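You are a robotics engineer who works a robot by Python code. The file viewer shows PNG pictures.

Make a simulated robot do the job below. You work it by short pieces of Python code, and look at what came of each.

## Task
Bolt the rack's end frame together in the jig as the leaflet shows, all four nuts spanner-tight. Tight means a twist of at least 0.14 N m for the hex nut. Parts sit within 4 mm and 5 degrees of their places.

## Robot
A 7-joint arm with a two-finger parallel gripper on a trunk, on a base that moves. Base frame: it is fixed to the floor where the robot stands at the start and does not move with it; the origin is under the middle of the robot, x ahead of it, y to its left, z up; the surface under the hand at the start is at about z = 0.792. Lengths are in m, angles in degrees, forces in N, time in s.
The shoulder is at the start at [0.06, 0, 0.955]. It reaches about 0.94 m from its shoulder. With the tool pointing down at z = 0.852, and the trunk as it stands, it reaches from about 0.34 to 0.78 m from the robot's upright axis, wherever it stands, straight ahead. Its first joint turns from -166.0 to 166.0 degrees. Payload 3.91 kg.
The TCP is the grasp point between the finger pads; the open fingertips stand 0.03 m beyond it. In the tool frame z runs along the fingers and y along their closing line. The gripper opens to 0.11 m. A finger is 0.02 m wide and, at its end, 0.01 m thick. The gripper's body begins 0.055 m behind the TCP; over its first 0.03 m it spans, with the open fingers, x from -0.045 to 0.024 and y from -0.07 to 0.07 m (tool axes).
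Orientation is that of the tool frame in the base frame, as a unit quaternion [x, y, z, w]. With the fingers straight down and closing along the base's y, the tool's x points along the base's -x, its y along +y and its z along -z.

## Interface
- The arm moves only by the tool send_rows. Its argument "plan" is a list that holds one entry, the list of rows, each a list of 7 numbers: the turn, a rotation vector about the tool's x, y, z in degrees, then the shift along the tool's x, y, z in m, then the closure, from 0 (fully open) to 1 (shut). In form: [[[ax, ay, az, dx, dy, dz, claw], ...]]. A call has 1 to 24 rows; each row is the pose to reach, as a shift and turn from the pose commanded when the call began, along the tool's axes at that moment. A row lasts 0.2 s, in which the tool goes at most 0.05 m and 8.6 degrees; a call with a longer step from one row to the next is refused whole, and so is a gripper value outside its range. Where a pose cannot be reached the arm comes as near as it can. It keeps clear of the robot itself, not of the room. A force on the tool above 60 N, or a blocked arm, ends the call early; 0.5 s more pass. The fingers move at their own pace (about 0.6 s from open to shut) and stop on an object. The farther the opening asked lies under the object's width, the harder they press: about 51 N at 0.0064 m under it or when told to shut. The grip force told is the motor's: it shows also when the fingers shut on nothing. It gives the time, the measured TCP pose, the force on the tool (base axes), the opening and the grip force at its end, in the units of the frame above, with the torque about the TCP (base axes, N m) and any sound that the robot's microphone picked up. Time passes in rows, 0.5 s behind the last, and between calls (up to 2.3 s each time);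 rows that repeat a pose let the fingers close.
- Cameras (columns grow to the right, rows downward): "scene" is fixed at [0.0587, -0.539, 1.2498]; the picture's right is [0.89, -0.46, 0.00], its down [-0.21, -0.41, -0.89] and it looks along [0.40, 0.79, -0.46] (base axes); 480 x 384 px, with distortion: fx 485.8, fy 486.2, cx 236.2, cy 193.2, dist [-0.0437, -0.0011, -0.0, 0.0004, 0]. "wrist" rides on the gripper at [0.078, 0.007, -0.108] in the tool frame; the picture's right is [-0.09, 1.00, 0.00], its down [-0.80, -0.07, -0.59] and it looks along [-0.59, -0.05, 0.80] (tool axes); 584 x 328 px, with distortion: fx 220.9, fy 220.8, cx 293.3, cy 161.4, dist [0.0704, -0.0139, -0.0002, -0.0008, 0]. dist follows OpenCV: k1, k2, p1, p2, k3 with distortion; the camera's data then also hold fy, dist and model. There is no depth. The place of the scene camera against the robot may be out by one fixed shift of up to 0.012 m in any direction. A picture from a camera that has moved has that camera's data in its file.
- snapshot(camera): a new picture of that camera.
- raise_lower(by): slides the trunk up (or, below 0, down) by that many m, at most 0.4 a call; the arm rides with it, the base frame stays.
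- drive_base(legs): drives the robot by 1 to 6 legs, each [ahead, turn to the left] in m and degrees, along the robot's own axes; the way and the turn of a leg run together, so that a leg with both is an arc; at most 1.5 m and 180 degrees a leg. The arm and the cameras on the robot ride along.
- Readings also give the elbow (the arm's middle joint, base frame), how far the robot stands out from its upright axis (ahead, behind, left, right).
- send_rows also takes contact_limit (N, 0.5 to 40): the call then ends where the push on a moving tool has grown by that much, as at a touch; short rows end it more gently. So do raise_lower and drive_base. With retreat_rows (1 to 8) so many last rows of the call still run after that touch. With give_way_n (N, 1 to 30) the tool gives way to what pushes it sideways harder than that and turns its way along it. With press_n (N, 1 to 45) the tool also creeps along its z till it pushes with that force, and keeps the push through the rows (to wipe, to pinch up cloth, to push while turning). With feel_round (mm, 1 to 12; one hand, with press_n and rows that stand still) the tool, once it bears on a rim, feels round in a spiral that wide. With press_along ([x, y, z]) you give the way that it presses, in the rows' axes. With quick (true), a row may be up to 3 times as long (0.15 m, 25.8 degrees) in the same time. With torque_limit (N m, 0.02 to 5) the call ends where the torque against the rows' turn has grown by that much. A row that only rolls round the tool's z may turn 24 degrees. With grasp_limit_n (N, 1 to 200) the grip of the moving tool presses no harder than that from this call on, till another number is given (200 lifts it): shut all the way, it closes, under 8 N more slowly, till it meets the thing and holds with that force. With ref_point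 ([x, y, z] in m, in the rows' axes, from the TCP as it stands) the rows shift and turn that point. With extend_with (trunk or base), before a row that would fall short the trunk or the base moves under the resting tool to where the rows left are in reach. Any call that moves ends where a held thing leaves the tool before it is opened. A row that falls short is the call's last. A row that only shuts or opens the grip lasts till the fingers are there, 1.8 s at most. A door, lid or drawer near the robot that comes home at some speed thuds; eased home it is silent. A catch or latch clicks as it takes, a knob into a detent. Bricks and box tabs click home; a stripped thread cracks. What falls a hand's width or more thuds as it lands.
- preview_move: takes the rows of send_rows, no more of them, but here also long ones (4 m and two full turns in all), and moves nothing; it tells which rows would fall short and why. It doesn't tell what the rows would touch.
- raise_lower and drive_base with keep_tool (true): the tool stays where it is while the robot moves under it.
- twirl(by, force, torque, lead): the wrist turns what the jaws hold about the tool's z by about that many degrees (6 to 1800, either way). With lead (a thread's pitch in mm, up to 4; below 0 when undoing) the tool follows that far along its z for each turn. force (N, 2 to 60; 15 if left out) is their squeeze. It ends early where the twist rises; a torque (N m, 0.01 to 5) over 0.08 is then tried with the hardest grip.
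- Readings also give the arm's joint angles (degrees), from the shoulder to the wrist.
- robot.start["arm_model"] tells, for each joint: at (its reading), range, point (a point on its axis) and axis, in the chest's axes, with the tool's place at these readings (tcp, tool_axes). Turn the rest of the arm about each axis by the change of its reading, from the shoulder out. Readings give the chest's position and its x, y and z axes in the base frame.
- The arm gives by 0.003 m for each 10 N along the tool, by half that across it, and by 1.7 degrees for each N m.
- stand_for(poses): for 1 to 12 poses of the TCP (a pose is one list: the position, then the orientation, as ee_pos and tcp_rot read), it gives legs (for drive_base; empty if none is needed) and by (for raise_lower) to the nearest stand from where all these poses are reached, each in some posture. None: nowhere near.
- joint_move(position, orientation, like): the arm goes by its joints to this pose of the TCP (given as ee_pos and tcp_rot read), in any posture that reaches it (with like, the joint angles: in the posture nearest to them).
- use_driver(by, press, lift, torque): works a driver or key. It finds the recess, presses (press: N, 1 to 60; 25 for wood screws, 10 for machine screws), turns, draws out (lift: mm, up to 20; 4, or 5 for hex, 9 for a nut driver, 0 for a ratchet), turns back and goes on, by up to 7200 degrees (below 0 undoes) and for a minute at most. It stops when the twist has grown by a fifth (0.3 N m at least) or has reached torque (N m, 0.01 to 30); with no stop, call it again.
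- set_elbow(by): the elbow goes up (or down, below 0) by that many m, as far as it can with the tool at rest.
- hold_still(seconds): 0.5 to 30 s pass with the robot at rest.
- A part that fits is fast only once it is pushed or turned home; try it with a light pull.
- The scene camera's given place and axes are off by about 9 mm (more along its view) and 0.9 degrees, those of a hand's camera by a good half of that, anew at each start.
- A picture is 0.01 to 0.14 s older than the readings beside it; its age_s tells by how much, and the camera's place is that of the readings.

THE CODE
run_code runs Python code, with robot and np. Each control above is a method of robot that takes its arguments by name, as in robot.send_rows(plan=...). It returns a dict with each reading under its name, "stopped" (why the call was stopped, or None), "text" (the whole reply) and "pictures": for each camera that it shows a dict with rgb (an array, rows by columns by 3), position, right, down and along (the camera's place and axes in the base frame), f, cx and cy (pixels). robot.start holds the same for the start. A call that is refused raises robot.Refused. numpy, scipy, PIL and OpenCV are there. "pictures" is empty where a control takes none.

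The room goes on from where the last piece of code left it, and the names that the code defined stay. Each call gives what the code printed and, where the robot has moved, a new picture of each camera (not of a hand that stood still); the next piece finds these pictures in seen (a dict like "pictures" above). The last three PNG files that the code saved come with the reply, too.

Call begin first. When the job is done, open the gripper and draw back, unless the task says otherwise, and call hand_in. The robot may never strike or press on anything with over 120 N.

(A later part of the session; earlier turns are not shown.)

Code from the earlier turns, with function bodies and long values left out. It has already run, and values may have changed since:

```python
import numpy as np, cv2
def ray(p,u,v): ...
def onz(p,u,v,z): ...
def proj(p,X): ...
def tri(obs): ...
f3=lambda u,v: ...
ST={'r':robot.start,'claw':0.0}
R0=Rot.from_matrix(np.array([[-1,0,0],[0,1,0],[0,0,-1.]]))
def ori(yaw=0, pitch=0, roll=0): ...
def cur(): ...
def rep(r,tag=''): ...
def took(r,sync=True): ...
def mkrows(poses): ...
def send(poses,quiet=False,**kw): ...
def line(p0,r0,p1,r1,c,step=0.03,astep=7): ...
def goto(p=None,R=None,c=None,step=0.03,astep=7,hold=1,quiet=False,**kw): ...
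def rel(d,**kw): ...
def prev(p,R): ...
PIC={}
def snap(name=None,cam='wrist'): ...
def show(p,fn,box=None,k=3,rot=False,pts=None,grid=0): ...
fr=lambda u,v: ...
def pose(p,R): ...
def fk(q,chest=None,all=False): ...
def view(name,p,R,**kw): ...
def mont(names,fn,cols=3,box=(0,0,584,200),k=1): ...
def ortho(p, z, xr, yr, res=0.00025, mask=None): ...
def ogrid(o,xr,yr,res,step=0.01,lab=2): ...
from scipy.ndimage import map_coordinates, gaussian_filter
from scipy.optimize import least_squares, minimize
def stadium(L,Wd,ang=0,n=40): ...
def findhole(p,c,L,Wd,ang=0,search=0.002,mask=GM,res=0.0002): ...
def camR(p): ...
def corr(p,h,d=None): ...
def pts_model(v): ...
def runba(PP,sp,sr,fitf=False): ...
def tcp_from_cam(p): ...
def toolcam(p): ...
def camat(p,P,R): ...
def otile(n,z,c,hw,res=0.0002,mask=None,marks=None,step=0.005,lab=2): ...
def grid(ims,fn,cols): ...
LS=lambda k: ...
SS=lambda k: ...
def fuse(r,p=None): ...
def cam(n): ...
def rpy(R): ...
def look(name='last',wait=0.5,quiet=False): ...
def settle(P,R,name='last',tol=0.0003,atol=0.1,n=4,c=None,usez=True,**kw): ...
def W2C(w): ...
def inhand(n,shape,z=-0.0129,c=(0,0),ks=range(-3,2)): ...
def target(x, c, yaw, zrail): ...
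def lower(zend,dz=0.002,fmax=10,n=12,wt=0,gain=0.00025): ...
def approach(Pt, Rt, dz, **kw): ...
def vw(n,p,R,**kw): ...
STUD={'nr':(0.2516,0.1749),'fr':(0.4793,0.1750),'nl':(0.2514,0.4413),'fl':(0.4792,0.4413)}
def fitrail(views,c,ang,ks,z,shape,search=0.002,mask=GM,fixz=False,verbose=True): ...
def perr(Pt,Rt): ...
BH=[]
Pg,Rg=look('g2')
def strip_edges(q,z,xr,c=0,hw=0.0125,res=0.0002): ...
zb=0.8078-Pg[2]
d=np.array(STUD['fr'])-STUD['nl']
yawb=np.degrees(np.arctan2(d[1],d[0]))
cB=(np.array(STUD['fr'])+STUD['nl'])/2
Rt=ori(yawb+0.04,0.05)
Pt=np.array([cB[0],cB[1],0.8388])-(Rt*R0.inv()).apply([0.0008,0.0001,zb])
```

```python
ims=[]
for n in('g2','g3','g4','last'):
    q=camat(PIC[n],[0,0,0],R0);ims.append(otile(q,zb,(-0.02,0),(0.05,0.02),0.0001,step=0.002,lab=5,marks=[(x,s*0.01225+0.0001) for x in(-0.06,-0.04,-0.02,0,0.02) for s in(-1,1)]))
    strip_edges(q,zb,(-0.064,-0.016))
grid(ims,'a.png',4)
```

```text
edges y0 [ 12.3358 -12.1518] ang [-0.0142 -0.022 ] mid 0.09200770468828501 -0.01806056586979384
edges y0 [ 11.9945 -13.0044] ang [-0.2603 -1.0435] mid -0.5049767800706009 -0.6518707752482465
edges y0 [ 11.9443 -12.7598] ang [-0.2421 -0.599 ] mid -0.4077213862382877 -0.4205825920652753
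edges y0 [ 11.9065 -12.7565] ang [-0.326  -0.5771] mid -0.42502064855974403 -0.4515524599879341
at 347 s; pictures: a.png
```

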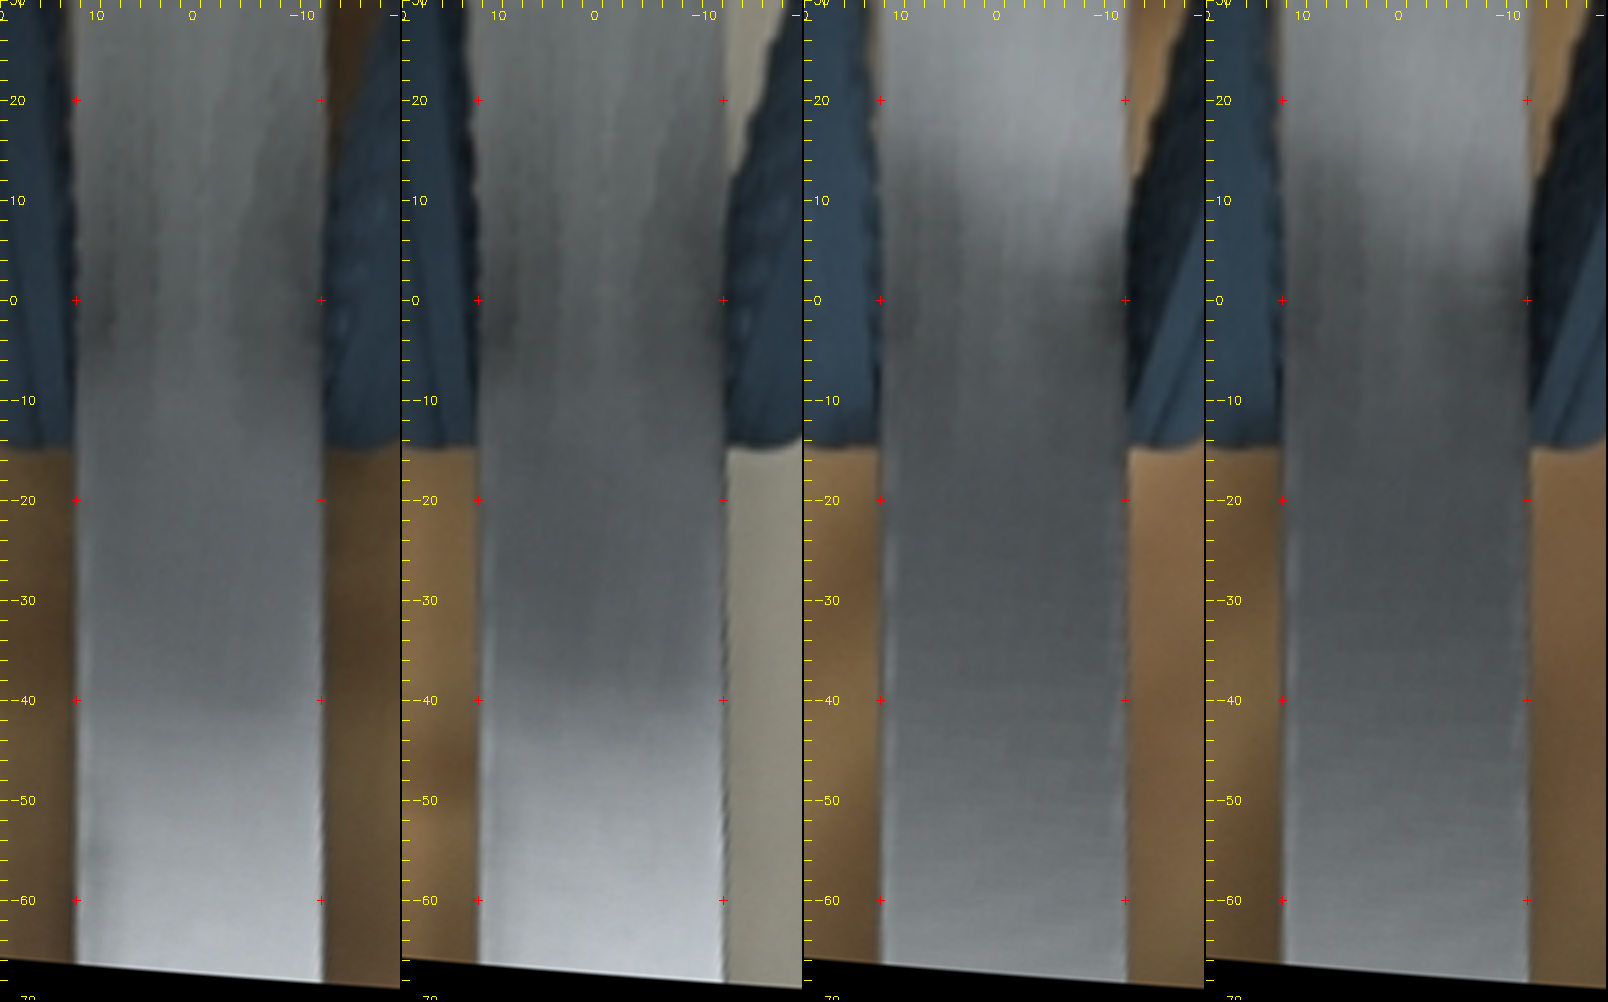

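```python
for i in range(14):
    F=np.array(ST['r']['mean force']);d=np.clip(F[:2]*0.00025,-0.0008,0.0008)*(np.abs(F[:2])>0.6)
    e,a=perr(Pt,Rt)
    if e[2]>0.0135: d=-e[:2]*0.5
    rel([d[0],d[1],-0.0016],step=0.002,quiet=True);look(quiet=True);e,a=perr(Pt,Rt);r=ST['r']
    print(np.round(e*1e3,1),np.round(a,2),r['mean force'],r['ft_torque'])
    if r['mean force'][2]>0.6 or np.hypot(*r['ft_torque'][:2])>0.13 or e[2]<-0.002:break
show(snap(cam='scene'),'a.png',box=(80,120,300,260),k=6)
```

```text
[-0.9 -0.1 17.6] [0.04 0.01 0.14] [-0.22, -0.26, -1.86] [0.0, 0.01, 0.03]
[ 0.4 -0.2 16.3] [0.03 0.03 0.11] [0.2, -0.1, -1.32] [-0.01, 0.0, -0.01]
[ 0.   0.3 13.8] [0.03 0.02 0.14] [0.05, 0.29, -1.51] [0.0, -0.01, -0.02]
[-0.4  0.7 11.7] [0.01 0.05 0.15] [-0.04, -0.07, -1.76] [0.01, 0.01, -0.01]
[-0.3 -0.5 10.5] [0.03 0.   0.11] [0.25, -0.14, -1.69] [-0.01, 0.02, -0.01]
[ 1.2 -0.6  8.8] [ 0.02 -0.02  0.13] [0.16, -0.1, -2.15] [0.02, 0.01, -0.04]
[0.9 0.2 7.9] [ 0.03 -0.01  0.12] [-0.01, -0.33, -1.57] [-0.01, 0.0, -0.04]
[1.4 0.  5.3] [0.02 0.01 0.11] [0.01, 0.21, -2.01] [0.0, 0.01, -0.02]
[0.3 0.5 3.8] [ 0.04 -0.05  0.16] [0.37, -0.37, -1.73] [-0.02, -0.04, 0.01]
[0.3 0.8 2.8] [-0.01  0.01  0.12] [0.28, -1.14, -1.77] [-0.02, -0.02, -0.01]
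[-0.  -0.2  0.4] [-0.05  0.    0.15] [-0.25, 0.18, -1.36] [-0.03, -0.05, -0.02]
[ 0.2 -0.1  0.3] [-0.03 -0.04  0.11] [-0.45, -0.28, -0.22] [-0.14, -0.12, -0.03]
at 359 s; pictures: scene, wrist, a.png
```

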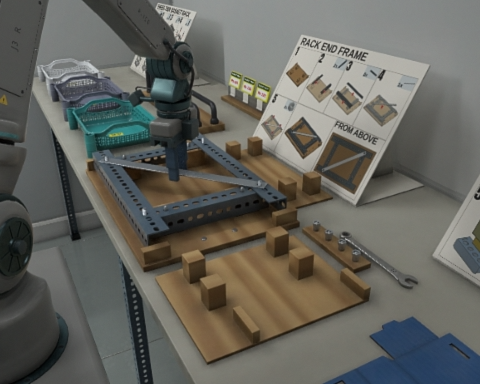

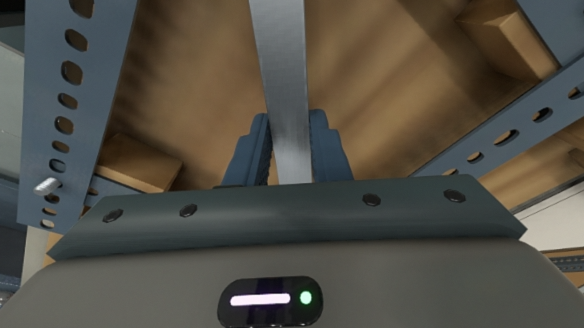

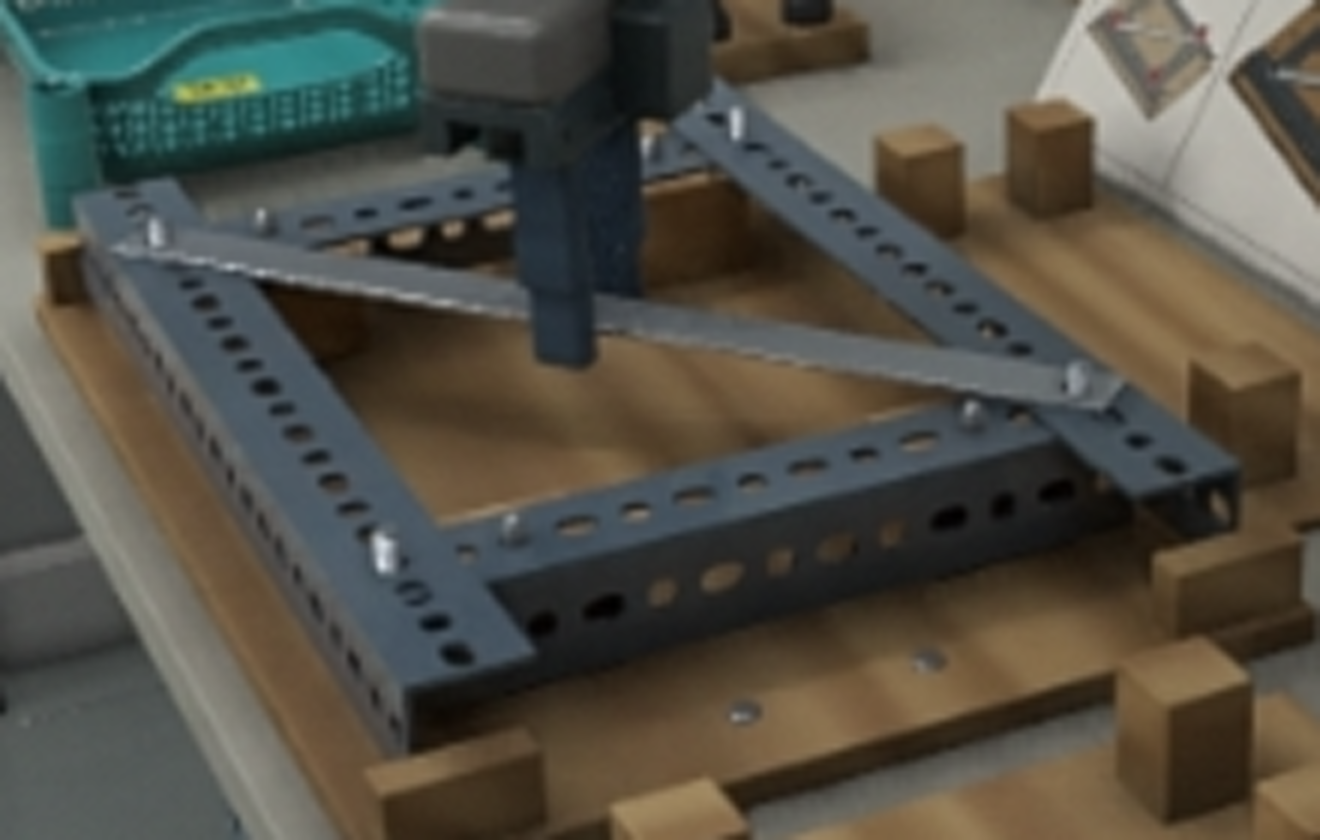

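```python
rel([0,0,-0.001],quiet=True);look()
goto(c=W2C(0.045),hold=3,quiet=True)
rel([0,0,0.06],step=0.015,quiet=True)
goto([0.50,0.0,0.93],ori(0),c=0,quiet=True)
vw('n1',[0.53,0.0,0.87],ori(0))
vw('n2',[0.575,-0.05,0.86],ori(0))
vw('n3',[0.535,-0.02,0.87],ori(-90))
vw('n4',[0.535,-0.09,0.87],ori(-90))
goto([0.535,-0.03,0.89],ori(0),quiet=True)
vw('n5',[0.535,-0.06,0.87],ori(90))
vw('n6',[0.535,0.02,0.875],ori(90))
vw('n7',[0.53,-0.05,0.86],ori(0,25))
mont(['n%d'%i for i in range(1,8)],'a.png',cols=2,box=(90,0,510,190),k=2)
```

```text
last est [0.3648 0.3086 0.8572] [  0.02  -0.1  -49.29] F [0.64, -0.71, 3.07] T [-0.06, -0.05, -0.01] w 0.0239 g 51.2
at 386 s; pictures: scene, wrist, a.png
```

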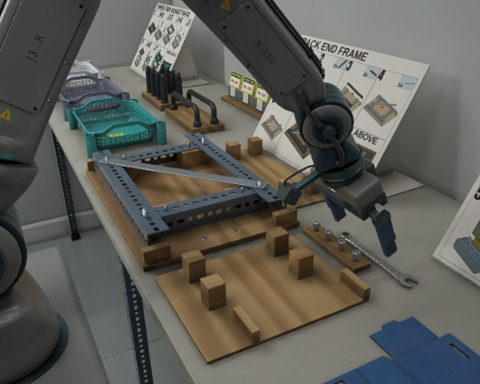

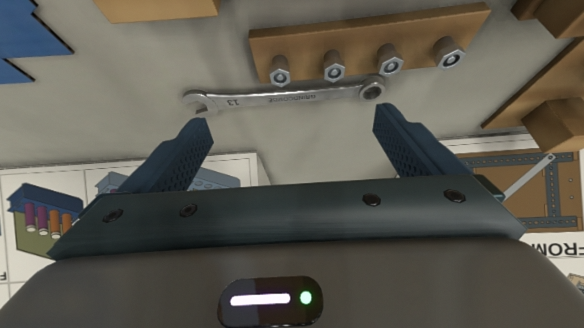

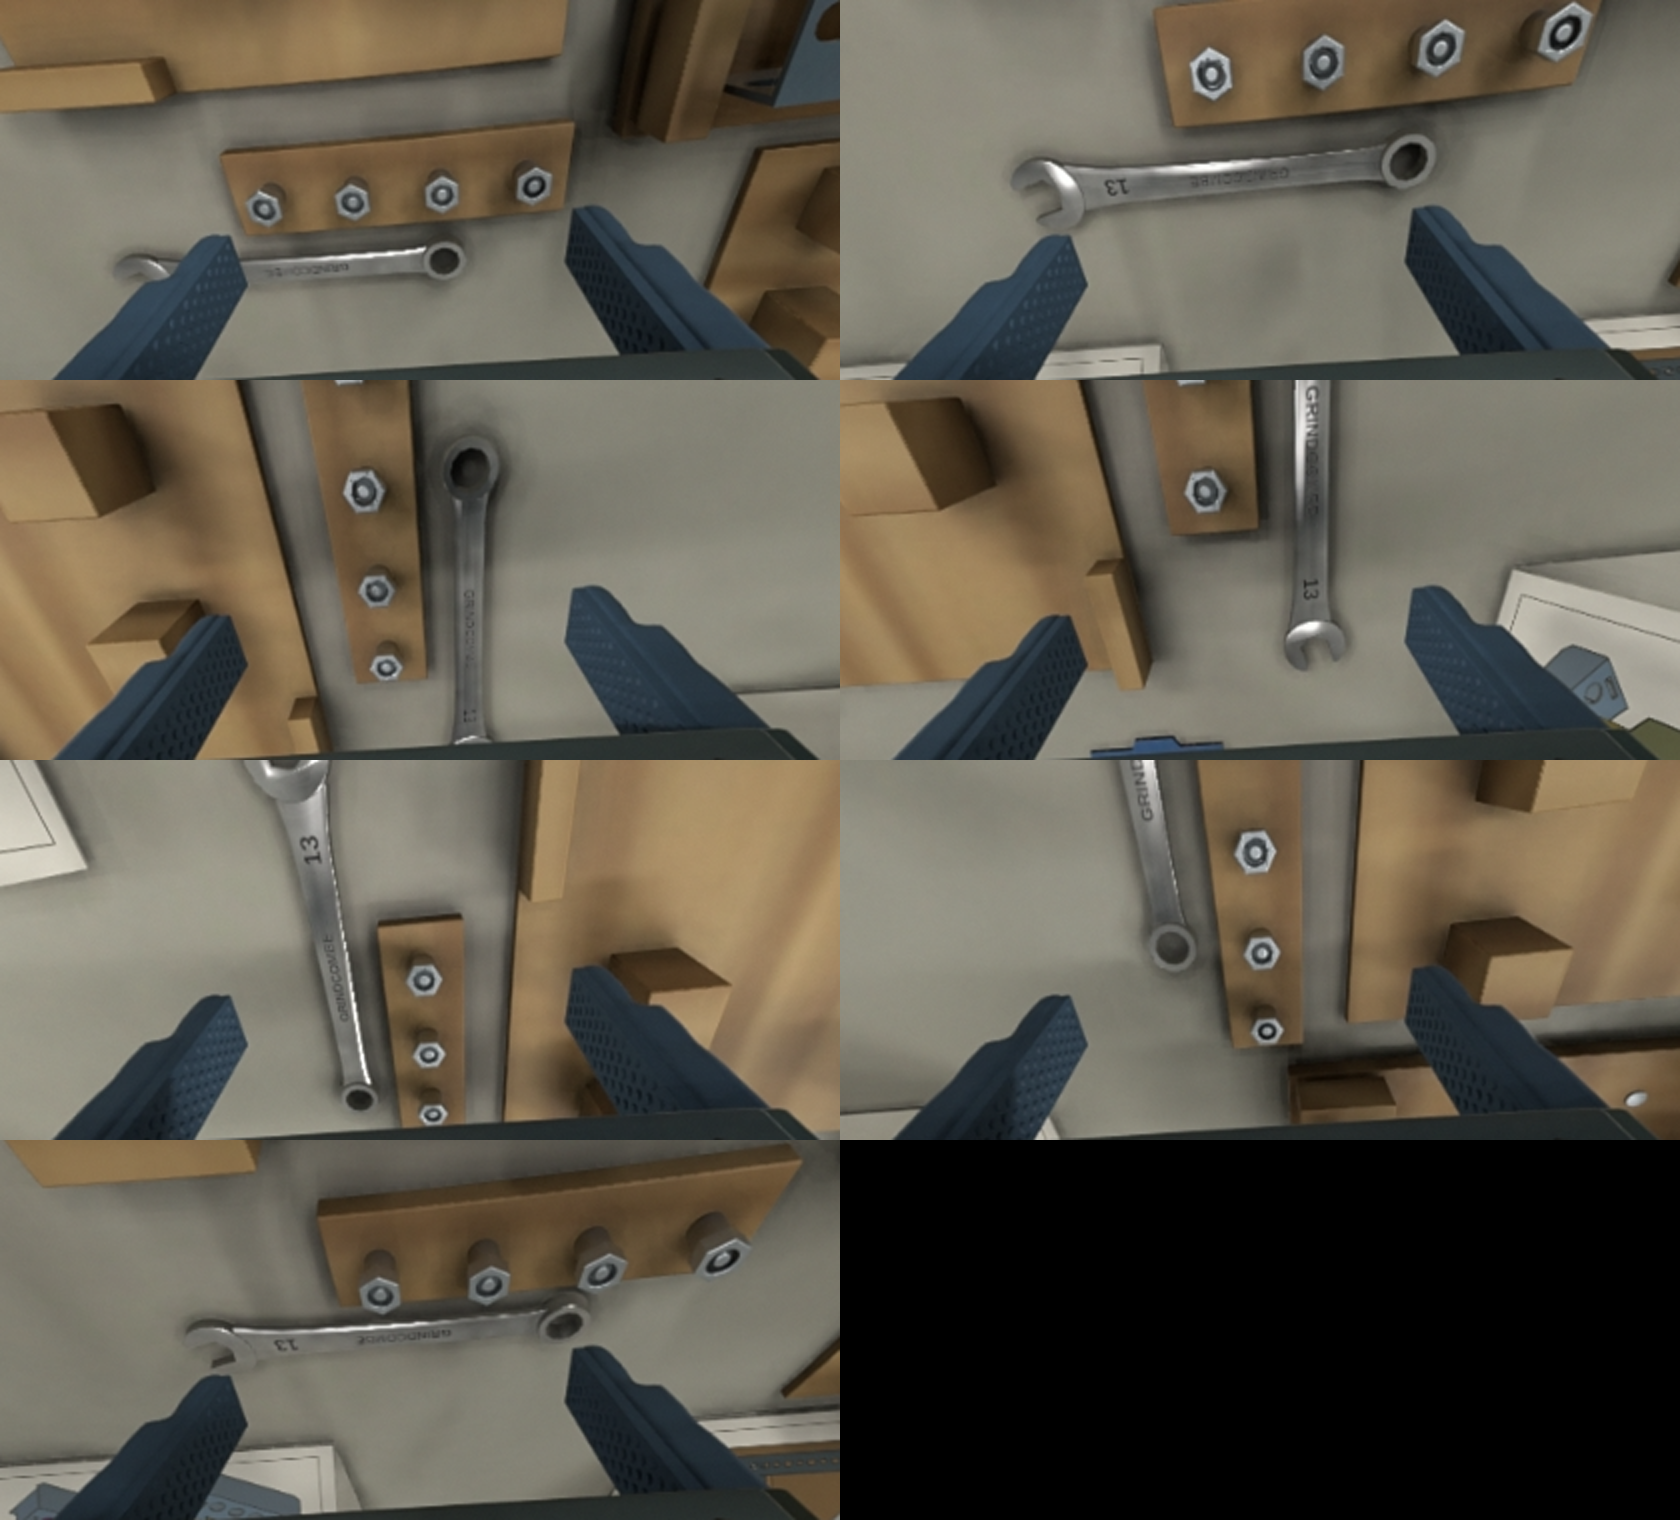

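```python
def gradimg(p,s=0.6):
    im=p['rgb'].astype(float)
    return (np.stack([gaussian_filter(im[...,k],s,order=(0,1)) for k in range(3)],-1),np.stack([gaussian_filter(im[...,k],s,order=(1,0)) for k in range(3)],-1))
def edge_score(q,G,P,Tn,mask=None):
    # P: 3D points on the edge, Tn: 3D tangents
    uv=proj(q,P);t=proj(q,P+Tn*1e-4)-uv;t/=np.linalg.norm(t,axis=1)[:,None]+1e-12
    s=0
    for k in range(3):
        gx=map_coordinates(G[0][...,k],[uv[:,1],uv[:,0]],order=1);gy=map_coordinates(G[1][...,k],[uv[:,1],uv[:,0]],order=1)
        s=s+(gx*t[:,1]-gy*t[:,0])**2
    s=s**0.25
    if mask is not None:
        s=s*map_coordinates(mask.astype(float),[uv[:,1],uv[:,0]],order=0)
    return s
def hexpts(c,a,af=0.013,n=6):
    P=[];T_=[]
    for i in range(6):
        th=a+np.pi/6+i*np.pi/3;nn=np.array([np.cos(th),np.sin(th),0]);t=np.array([-nn[1],nn[0],0])
        for s in np.linspace(-0.38,0.38,n):P.append(np.array(c)+nn*af/2+t*s*af/np.sqrt(3));T_.append(t)
    return np.array(P),np.array(T_)
def circpts(c,r,n=24):
    th=np.arange(n)*2*np.pi/n
    return np.array(c)+r*np.stack([np.cos(th),np.sin(th),0*th],1),np.stack([-np.sin(th),np.cos(th),0*th],1)
nx=0.5165
ims=[]
for n in('n1','n2','n3','n4','n5','n6','n7'):
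    ims.append(otile(n,0.809,(0.517,-0.008),(0.012,0.07),0.0001,step=0.002,lab=5))
grid(ims,'a.png',1)
```

```text
at 386 s; pictures: a.png
```

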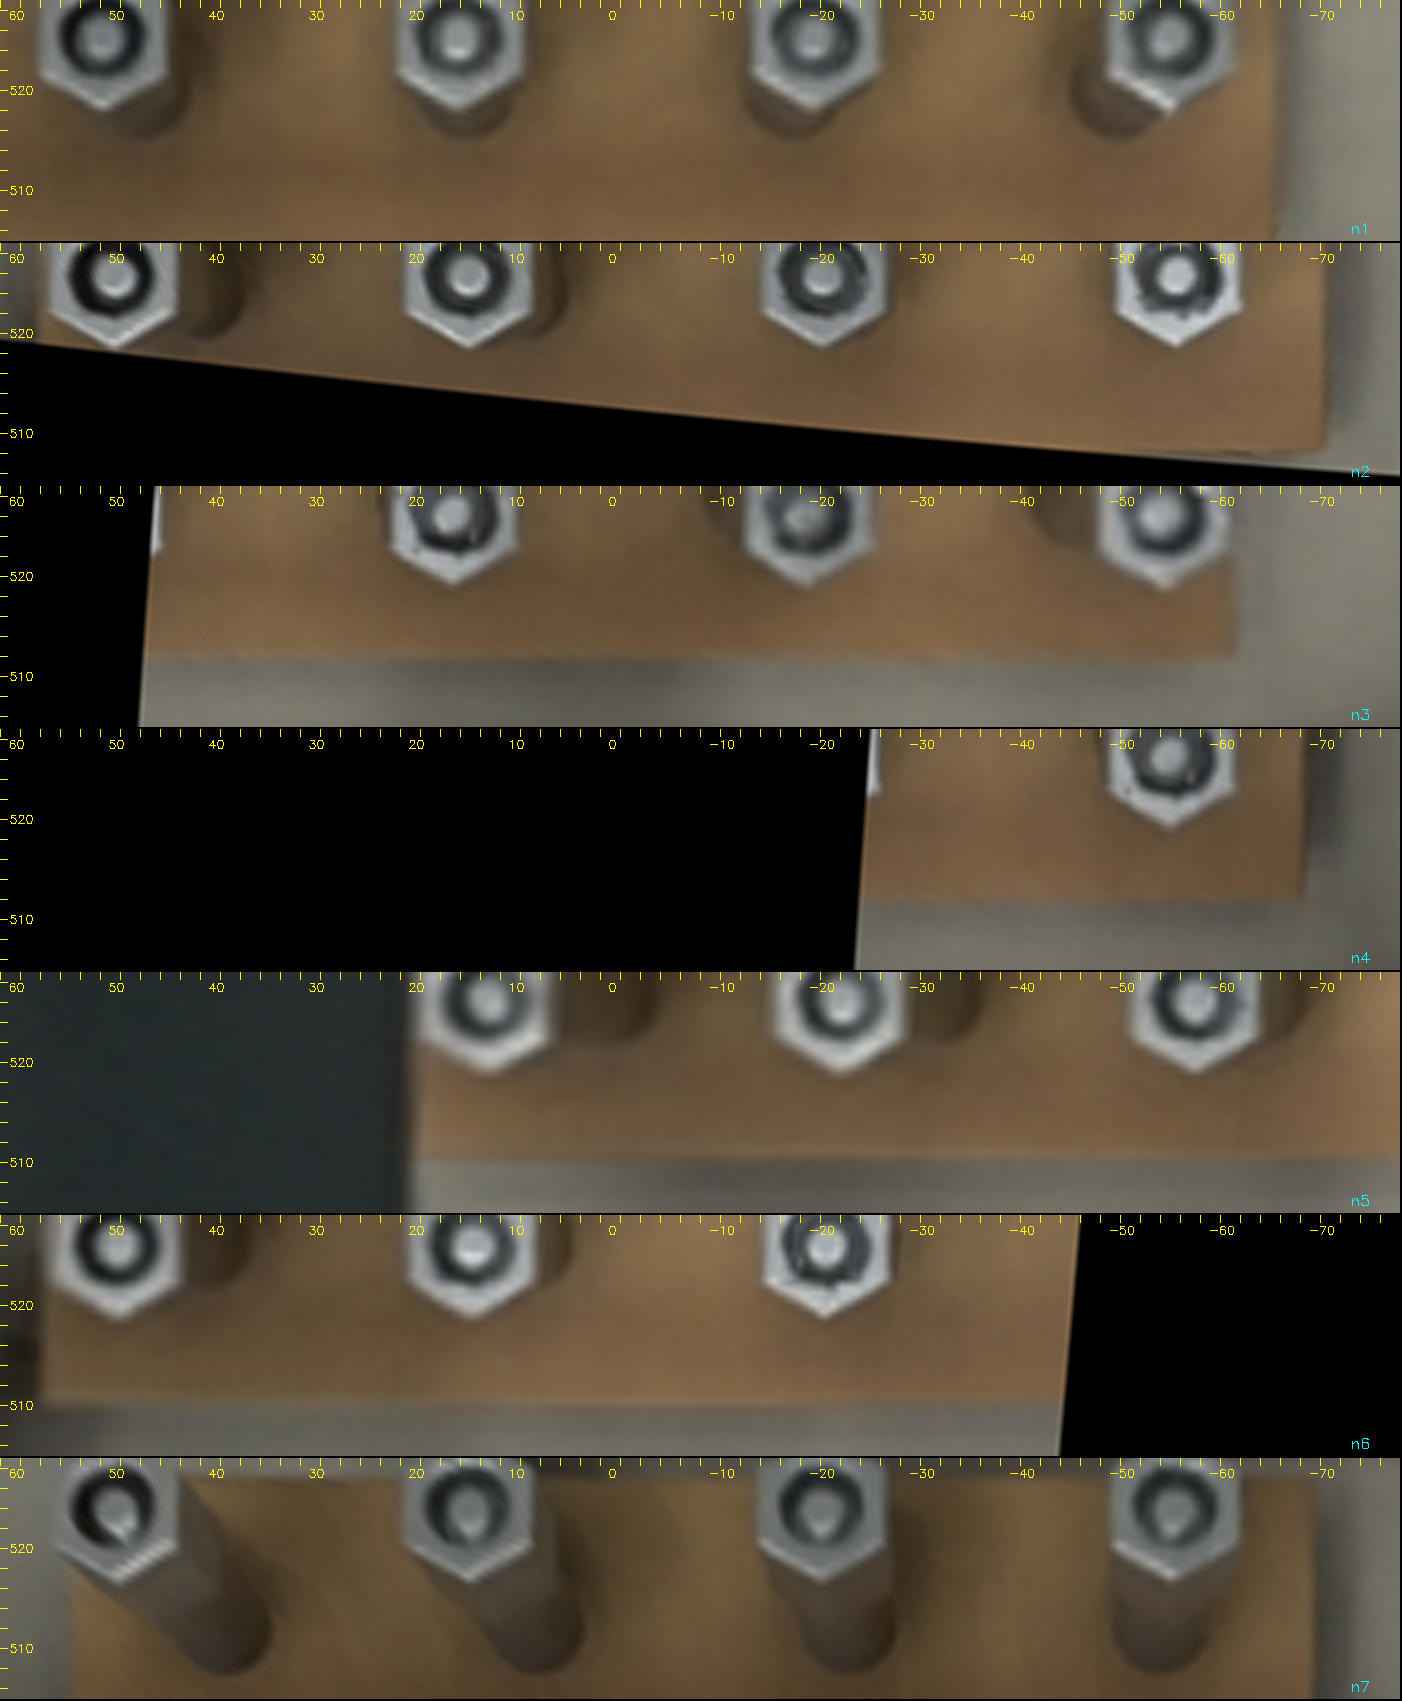

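```python
def fithex(q,c,a=0,search=0.002,af=0.0128,mask=None,asearch=None,G=None):
    if G is None:G=gradimg(q)
    best=None
    for aa in ([a] if asearch is None else np.radians(np.arange(-30,30,5))):
        P0,T0=hexpts(c,aa,af)
        g=np.arange(-search,search+1e-9,0.0004)
        D=np.array([[x,y,0] for x in g for y in g])
        s=edge_score(q,G,(P0[None]+D[:,None]).reshape(-1,3),np.tile(T0,(len(D),1)),mask).reshape(len(D),-1).mean(1)
        i=s.argmax()
        if best is None or s[i]>best[0]:best=(s[i],D[i,0]*1e3,D[i,1]*1e3,np.degrees(aa)/10)
    f=lambda v:-edge_score(q,G,*hexpts(np.array(c)+[v[0]*1e-3,v[1]*1e-3,0],np.radians(v[2]*10),af),mask).mean()
    x0=np.array(best[1:]);m=minimize(f,x0,method='Nelder-Mead',options=dict(xatol=0.005,initial_simplex=x0+np.vstack([np.zeros(3),np.eye(3)*0.2])))
    return np.array(c)+[m.x[0]*1e-3,m.x[1]*1e-3,0],m.x[2]*10,-m.fun
NUT=[]
for y in(0.0503,0.0152,-0.0199,-0.055):
    ob=[]
    for n in('n1','n2','n3','n4','n5','n6','n7'):
        q=cam(n);c=[0.5258,y,0.8063];u,v=proj(q,c)[0]
        if v<12 or v>165:continue
        X,a,s=fithex(q,c,search=0.0012);ob.append((q,*proj(q,X)[0]))
    X,e=tri(ob);print(X,e);NUT.append(X)
show(PIC['n7'],'a.png',box=(250,20,490,110),k=7,rot=True)
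show(snap(cam='scene'),'b.png',box=(295,205,425,295),k=10)
```

```text
[0.5262 0.0514 0.8069] [array([-1.1,  0.4]), array([-1.1,  0.7]), array([-0.2, -0.1]), array([ 3.1, -1. ])]
[0.5261 0.0162 0.8064] [array([-0.2, -0.1]), array([ 0.1, -0.1]), array([ 0., -0.]), array([-0.1,  0.5]), array([-0.5,  0. ])]
[ 0.5261 -0.0199  0.8061] [array([-0.2, -0.2]), array([0.1, 0. ]), array([0.3, 0. ]), array([0.1, 0.2]), array([-0.1,  0.3]), array([-0.5, -0.1])]
[ 0.5262 -0.0559  0.806 ] [array([ 0. , -0.2]), array([ 0. , -0.1]), array([ 0.4, -0.1]), array([-0. ,  0.3]), array([0.1, 0.5]), array([-0.4, -0.2])]
at 386 s; pictures: a.png, b.png
```

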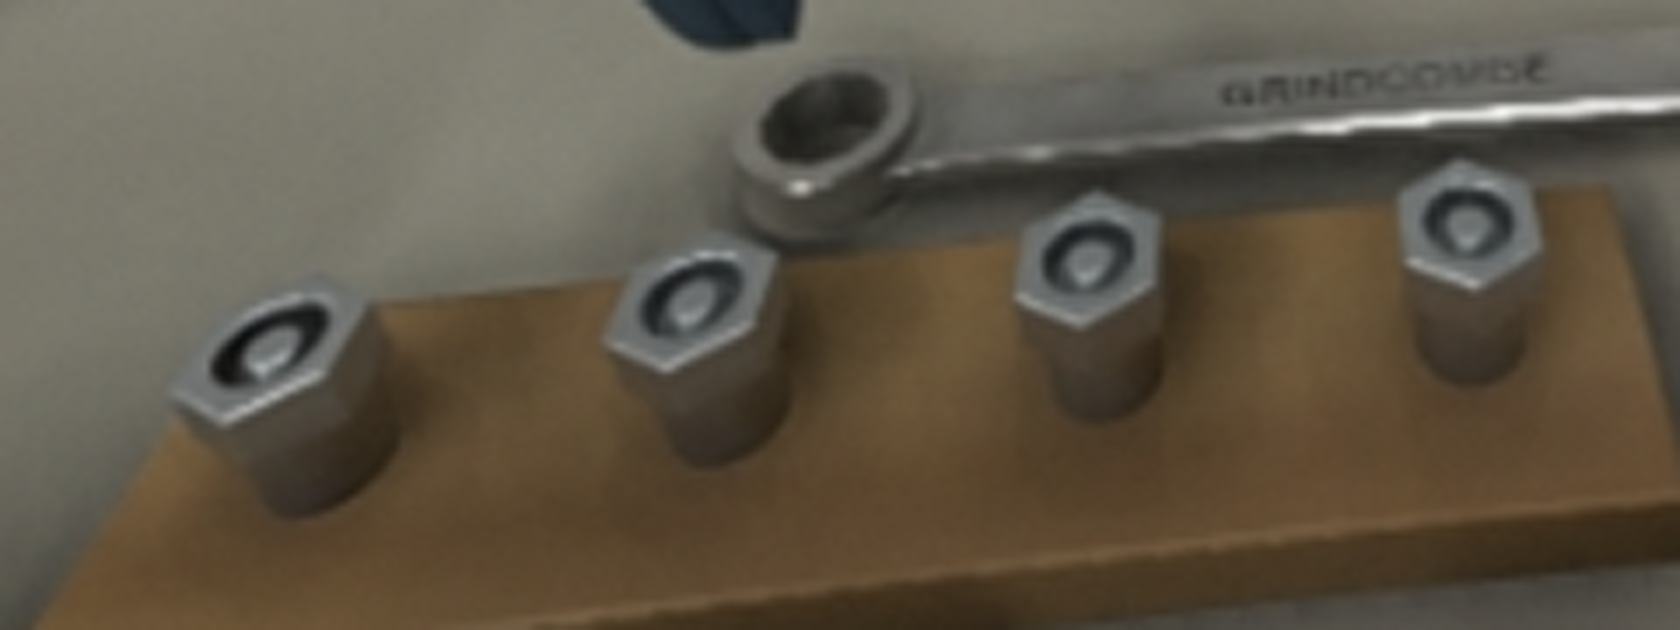

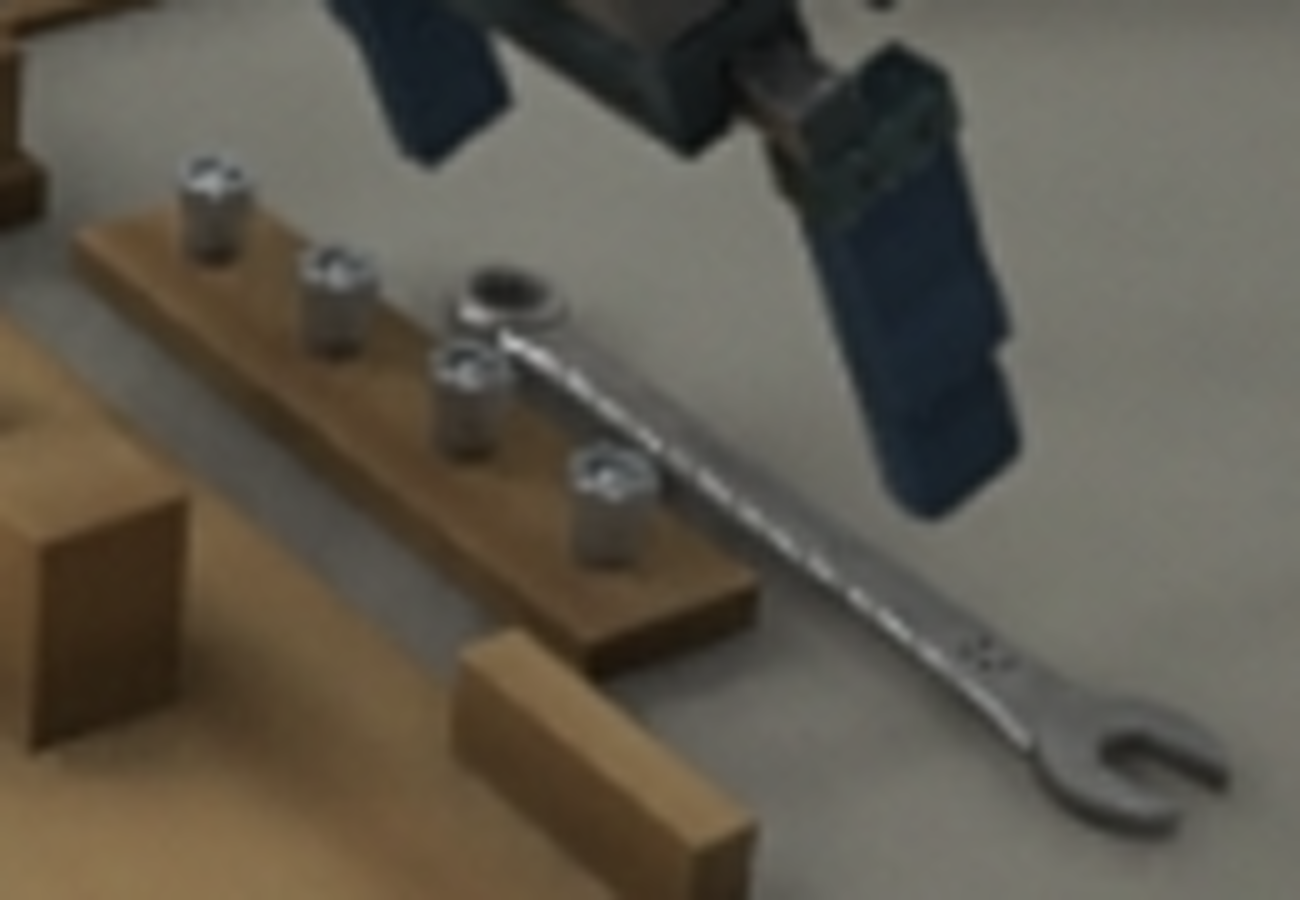

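```python
NUT=[np.array([0.5261,y,0.8062]) for y in(0.0521,0.0161,-0.0199,-0.0559)]
goto([0.52,-0.02,0.92],ori(0),c=W2C(0.012),quiet=True)
goto([0.479,0.232,0.92],ori(90),quiet=True)
goto([0.479,0.232,0.872],ori(90),step=0.01,quiet=True);look()
for i in range(8):
    rel([0,0,-0.0015],quiet=True);look()
    if ST['r']['mean force'][2]>6:break
rel([0,0,0.05],quiet=True,step=0.015)
```

```text
last est [0.4793 0.2301 0.8732] [-0.12  0.19 89.99] F [0.45, -0.07, 0.32] T [0.0, 0.02, 0.02] w 0.0124 g 0.1
last est [0.4796 0.2304 0.8724] [-0.15  0.16 89.96] F [0.58, -0.17, -0.01] T [0.0, -0.03, 0.0] w 0.0124 g 0.0
last est [0.4792 0.2305 0.8695] [-0.14  0.18 90.03] F [-0.04, -0.37, 0.34] T [0.0, -0.01, -0.02] w 0.0124 g 0.0
last est [0.4791 0.231  0.8685] [-0.15  0.17 90.  ] F [-0.28, -0.15, -0.26] T [-0.01, 0.01, 0.01] w 0.0124 g 0.0
last est [0.4776 0.2315 0.8668] [-0.12  0.19 89.97] F [0.41, -0.27, 0.85] T [0.0, 0.0, 0.0] w 0.0124 g 0.0
last est [0.4767 0.2317 0.8672] [-0.02  0.1  89.99] F [-1.52, -0.39, 4.73] T [0.03, 0.06, 0.04] w 0.0125 g 0.6
last est [0.4771 0.2326 0.8674] [-0.01 -0.05 89.97] F [-2.81, -0.08, 9.28] T [-0.02, 0.11, 0.01] w 0.0125 g 0.0
at 400 s; pictures: scene, wrist
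```

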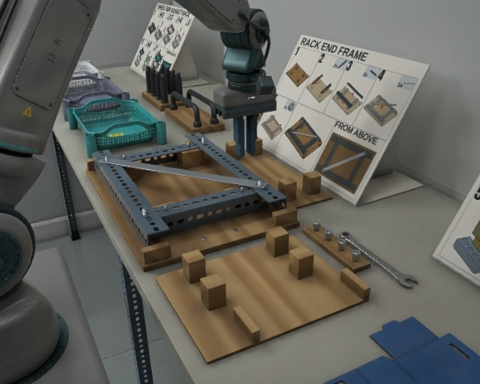

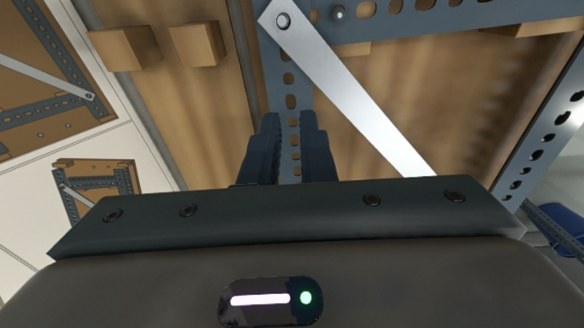

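```python
def fitcirc(q,c,r,search=0.0015,mask=None,G=None):
    if G is None:G=gradimg(q)
    P0,T0=circpts(c,r)
    g=np.arange(-search,search+1e-9,0.0003);D=np.array([[x,y,0] for x in g for y in g])
    s=edge_score(q,G,(P0[None]+D[:,None]).reshape(-1,3),np.tile(T0,(len(D),1)),mask).reshape(len(D),-1).mean(1)
    x0=D[s.argmax(),:2]*1e3
    m=minimize(lambda v:-edge_score(q,G,P0+[v[0]*1e-3,v[1]*1e-3,0],T0,mask).mean(),x0,method='Nelder-Mead',options=dict(xatol=0.005,initial_simplex=x0+np.vstack([np.zeros(2),np.eye(2)*0.2])))
    return np.array(c)+[m.x[0]*1e-3,m.x[1]*1e-3,0],-m.fun
ims=[];SV={}
for k in('fr','fl','nl','nr'):
    c=np.array([*STUD[k],0.8495]);ob=[]
    for yaw in((90,0,-90) if k in('fr','nl') else (-90,0,90)):
        n='st_%s_%d'%(k,yaw);a=np.radians(yaw)
        vw(n,[c[0]+0.02*np.cos(a),c[1]+0.02*np.sin(a),0.905],ori(yaw),c=W2C(0.05))
        X,s=fitcirc(cam(n),c,0.0031);ob.append((cam(n),*proj(cam(n),X)[0]))
        ims.append(otile(n,0.8495,c,0.016,0.0001,marks=[(X[0],X[1],0.0031)],step=0.002,lab=5))
    X,e=tri(ob);print(k,X,e);SV[k]=X
grid(ims,'a.png',6)
```

```text
fr [0.479  0.1759 0.8465] [array([-0.5,  0.1]), array([-0. , -0.3]), array([-0.2,  0.1])]
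fl [0.4794 0.441  0.8474] [array([-0.6, -0.4]), array([0. , 0.7]), array([-0. , -0.4])]
nl [0.251  0.4411 0.8478] [array([ 0.8, -0.5]), array([-0.5,  1.5]), array([-0.5, -1. ])]
nr [0.2516 0.1755 0.8475] [array([0.5, 0.9]), array([ 0.9, -0.6]), array([-0.1, -0.1])]
at 439 s; pictures: scene, wrist, a.png
```

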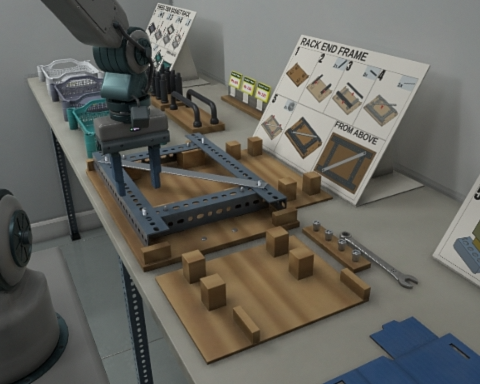

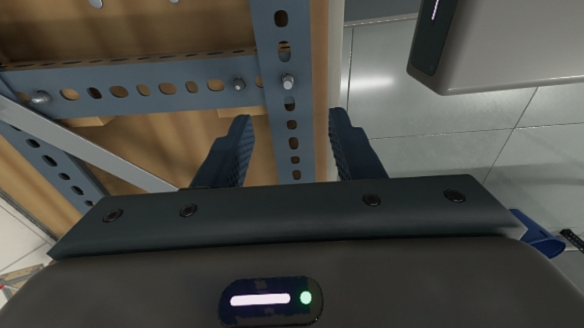

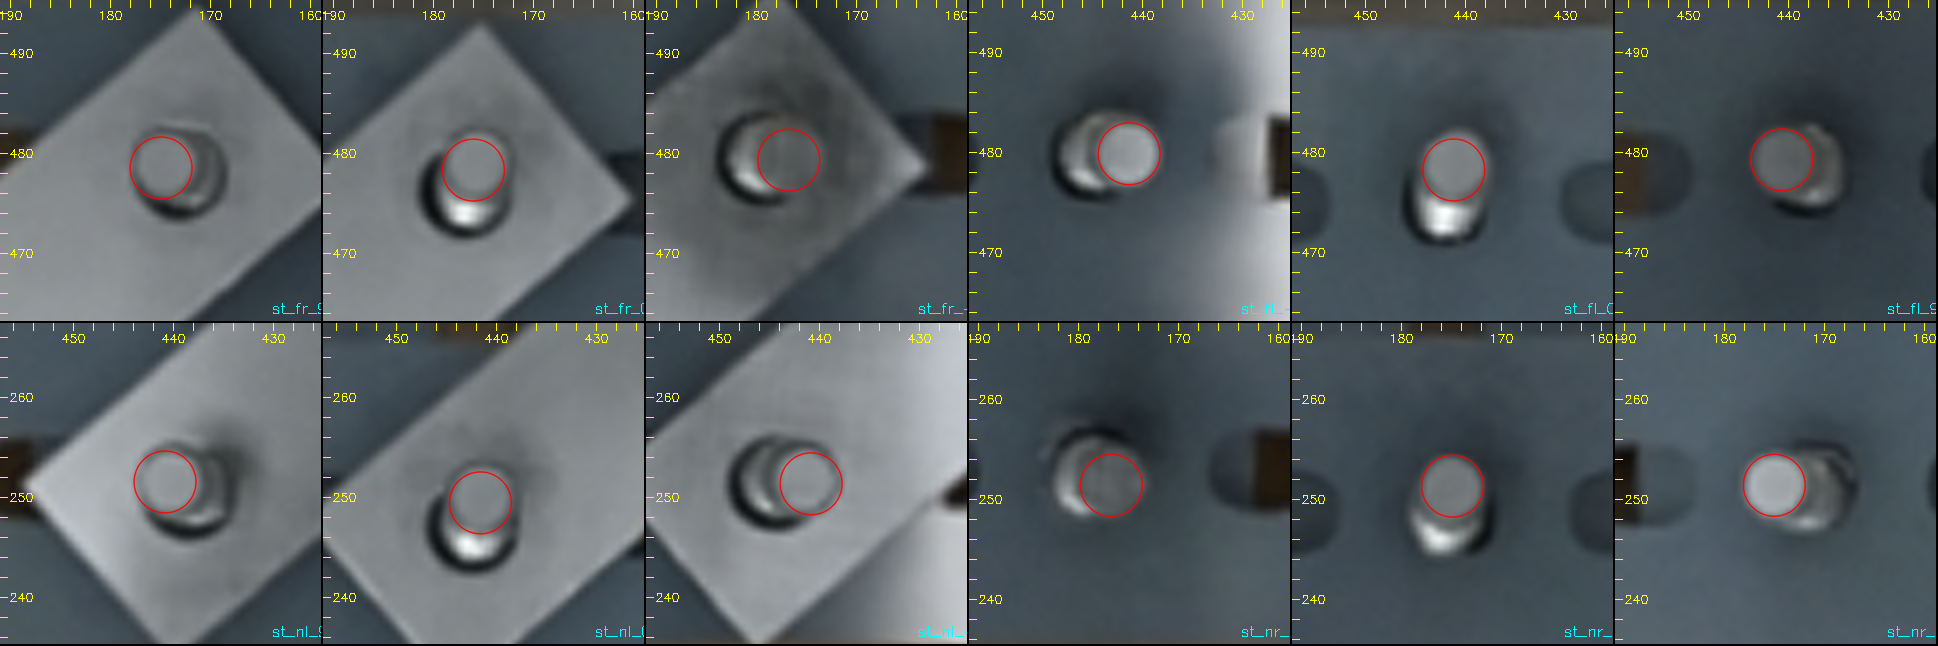

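```python
STUD={'fr':(0.4790,0.1756),'fl':(0.4793,0.4411),'nl':(0.2511,0.4412),'nr':(0.2516,0.1753)}
TIP=0.0303
def home(Pt,Rt,tol=0.0005,ztol=0.0006,n=6,lift=0.0,**kw):
    # small retries until the fused pose is within tol
    for i in range(n):
        e,a=perr(Pt,Rt)
        if np.abs(e[:2]).max()<tol and abs(e[2])<ztol:break
        goto(ST['cmd'][0]-e*0.75,quiet=True,**kw);look(quiet=True)
    e,a=perr(Pt,Rt);print('home',i,np.round(e*1e3,2),np.round(a,2),ST['r']['mean force'])
def nut_inhand(n,z,c=(0,0)):
    q=camat(PIC[n],[0,0,0],R0);X,a,s=fithex(q,[c[0],c[1],z],search=0.002);print('nut in hand',np.round(X*1e3,2),round(a,1),round(s,2));return X
def picknut(i):
    N=NUT[i];Pt=np.array([N[0],N[1],N[2]-0.0047+TIP]);Rt=ori(0)
    goto([ST['cmd'][0][0],ST['cmd'][0][1],max(0.92,ST['cmd'][0][2])],quiet=True)
    goto([N[0],N[1],0.92],Rt,c=W2C(0.022),quiet=True)
    goto(Pt+[0,0,0.025],Rt,step=0.015,quiet=True);look('p0',quiet=True)
    X,a,s=fithex(cam('p0'),N,search=0.0015);print('nut seen',X,a,s)
    approach(Pt,Rt,0.01);approach(Pt,Rt,0.0,contact_limit=5);home(Pt,Rt)
    goto(c=1.0,hold=3,quiet=True);Pg,Rg=look('p1');zn=N[2]-Pg[2]
    nut_inhand('p1',zn)
    r=rel([0,0,0.012],step=0.003,contact_limit=8,quiet=True)
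    if r['stopped']:return
    rel([0,0,0.07],step=0.02,quiet=True);look('p2');X=nut_inhand('p2',zn)
    grid([otile(camat(PIC[n],[0,0,0],R0),zn,(0,0),0.02,0.0001,step=0.002,lab=5,marks=[(X[0],X[1],0.0065)]) for n in('p1','p2')],'a.png',2)
    return X
XN=picknut(0)
```

```text
nut seen [0.5253 0.0529 0.8062] -0.9711767501265338 5.898525956697417
err [ 0.25 -1.24 10.51] [-0.18  0.1  -0.21] F [-0.06, -0.06, -0.34] [0.01, -0.01, 0.01]
err [-0.27  0.09 -1.24] [-0.17  0.11 -0.23] F [0.31, 0.06, -0.06] [0.03, -0.02, 0.0]
home 1 [-0.48 -0.4  -0.42] [-0.16  0.17 -0.17] [0.22, 0.12, -0.01]
p1 est [0.5256 0.0511 0.8313] [ 0.26 -0.12 -0.22] F [-0.07, 0.01, 0.21] T [-0.01, 0.0, 0.02] w 0.0119 g 50.8
nut in hand [  0.11   0.43 -25.15] -2.9 4.37
p2 est [0.5238 0.0521 0.9129] [ 0.27 -0.12 -0.18] F [-0.08, 0.06, 0.07] T [-0.01, 0.02, -0.01] w 0.0119 g 51.5
nut in hand [  0.22   0.44 -25.15] -1.6 5.2
at 453 s; pictures: scene, wrist, a.png
```

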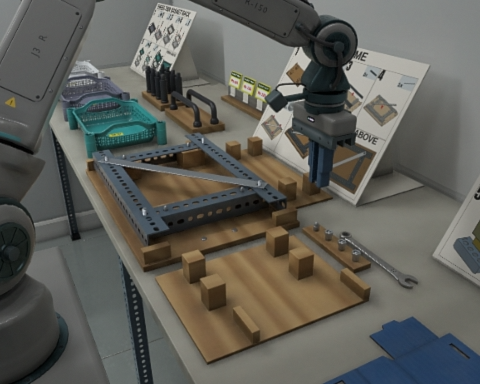

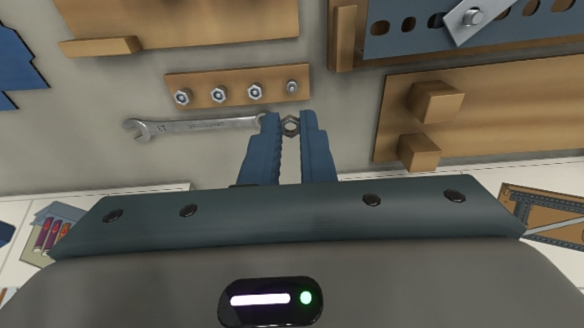

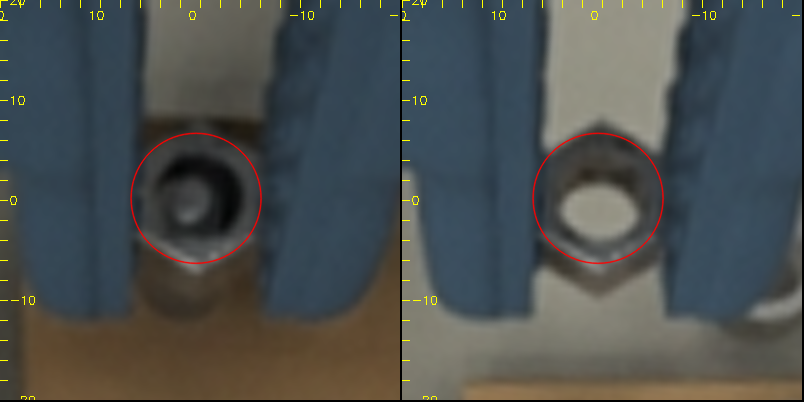

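```python
def carry(k,XN,yaw=120):
    Rt=ori(yaw);Pt=np.array([*STUD[k],0.8485+0.0065])-(Rt*R0.inv()).apply([XN[0],0.0001,XN[2]])
    goto([Pt[0],Pt[1],0.925],Rt,step=0.025,quiet=True)
    goto(Pt+[0,0,0.02],Rt,step=0.01,quiet=True);look('q0',quiet=True)
    approach(Pt,Rt,0.010);approach(Pt,Rt,0.003);home(Pt+[0,0,0.0025],Rt,tol=0.0004,ztol=0.001)
    return Pt,Rt
Pt,Rt=carry('nr',XN);print(Pt)
def touchdown(Pt,Rt,f=3,n=8,dz=0.001):
    for i in range(n):
        e,a=perr(Pt,Rt)
        rel([-e[0]*0.5,-e[1]*0.5,-dz],quiet=True);look(quiet=True);e,a=perr(Pt,Rt);r=ST['r']
        print(np.round(e*1e3,1),np.round(a,2),r['mean force'],r['ft_torque'])
        if r['mean force'][2]>f:break
touchdown(Pt,Rt)
print(ST['r']['joint angles'])
grid([otile('last',0.855,STUD['nr'],0.02,0.0001,step=0.002,lab=5,marks=[(*STUD['nr'],0.0065)]),show(snap(cam='scene'),'a.png',box=(120,180,180,230),k=8)],'a.png',2)
```

```text
err [0.24 0.32 9.74] [ 0.17 -0.13 -0.09] F [0.36, -0.16, -0.46] [-0.01, -0.01, 0.03]
err [-0.68 -0.48  2.49] [ 0.18 -0.11 -0.12] F [-0.29, -0.22, -0.29] [-0.01, 0.0, 0.03]
home 5 [ 0.45 -0.89  0.34] [-0.34  0.14 -0.08] [0.26, 0.13, 0.1]
[0.2518 0.1752 0.8801]
[-0.5 -0.   1.5] [-0.31  0.12 -0.09] [-0.14, -0.23, -0.19] [-0.01, -0.02, -0.01]
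[-0.5  0.   1.6] [-0.31  0.12 -0.09] [0.32, 0.45, -0.06] [0.01, 0.03, -0.01]
[ 0.2 -0.5  1.1] [-0.29  0.15 -0.08] [0.02, -0.46, 0.14] [-0.04, 0.04, -0.03]
[-0.2 -1.1 -0.9] [-0.31  0.14 -0.11] [-0.05, -0.02, 0.21] [-0.02, -0.02, -0.03]
[-1.1 -0.7 -2.6] [-0.29  0.12 -0.1 ] [0.68, -0.12, -0.25] [-0.03, -0.05, -0.03]
[-0.7  0.1 -3.4] [-0.4   0.15 -0.11] [-0.36, -1.57, 0.0] [-0.01, -0.02, 0.04]
[ 0.3 -0.1 -4.4] [-0.29  0.16 -0.1 ] [-0.52, -0.23, 0.35] [-0.03, 0.04, 0.0]
[ 0.1  0.2 -4.7] [-0.33  0.18 -0.05] [-1.06, -1.15, -0.1] [-0.04, 0.02, 0.01]
[-62.3, 4.1, -28.3, 137.9, 2.8, 38.9, -88.0]
at 476 s; pictures: scene, wrist, a.png
```

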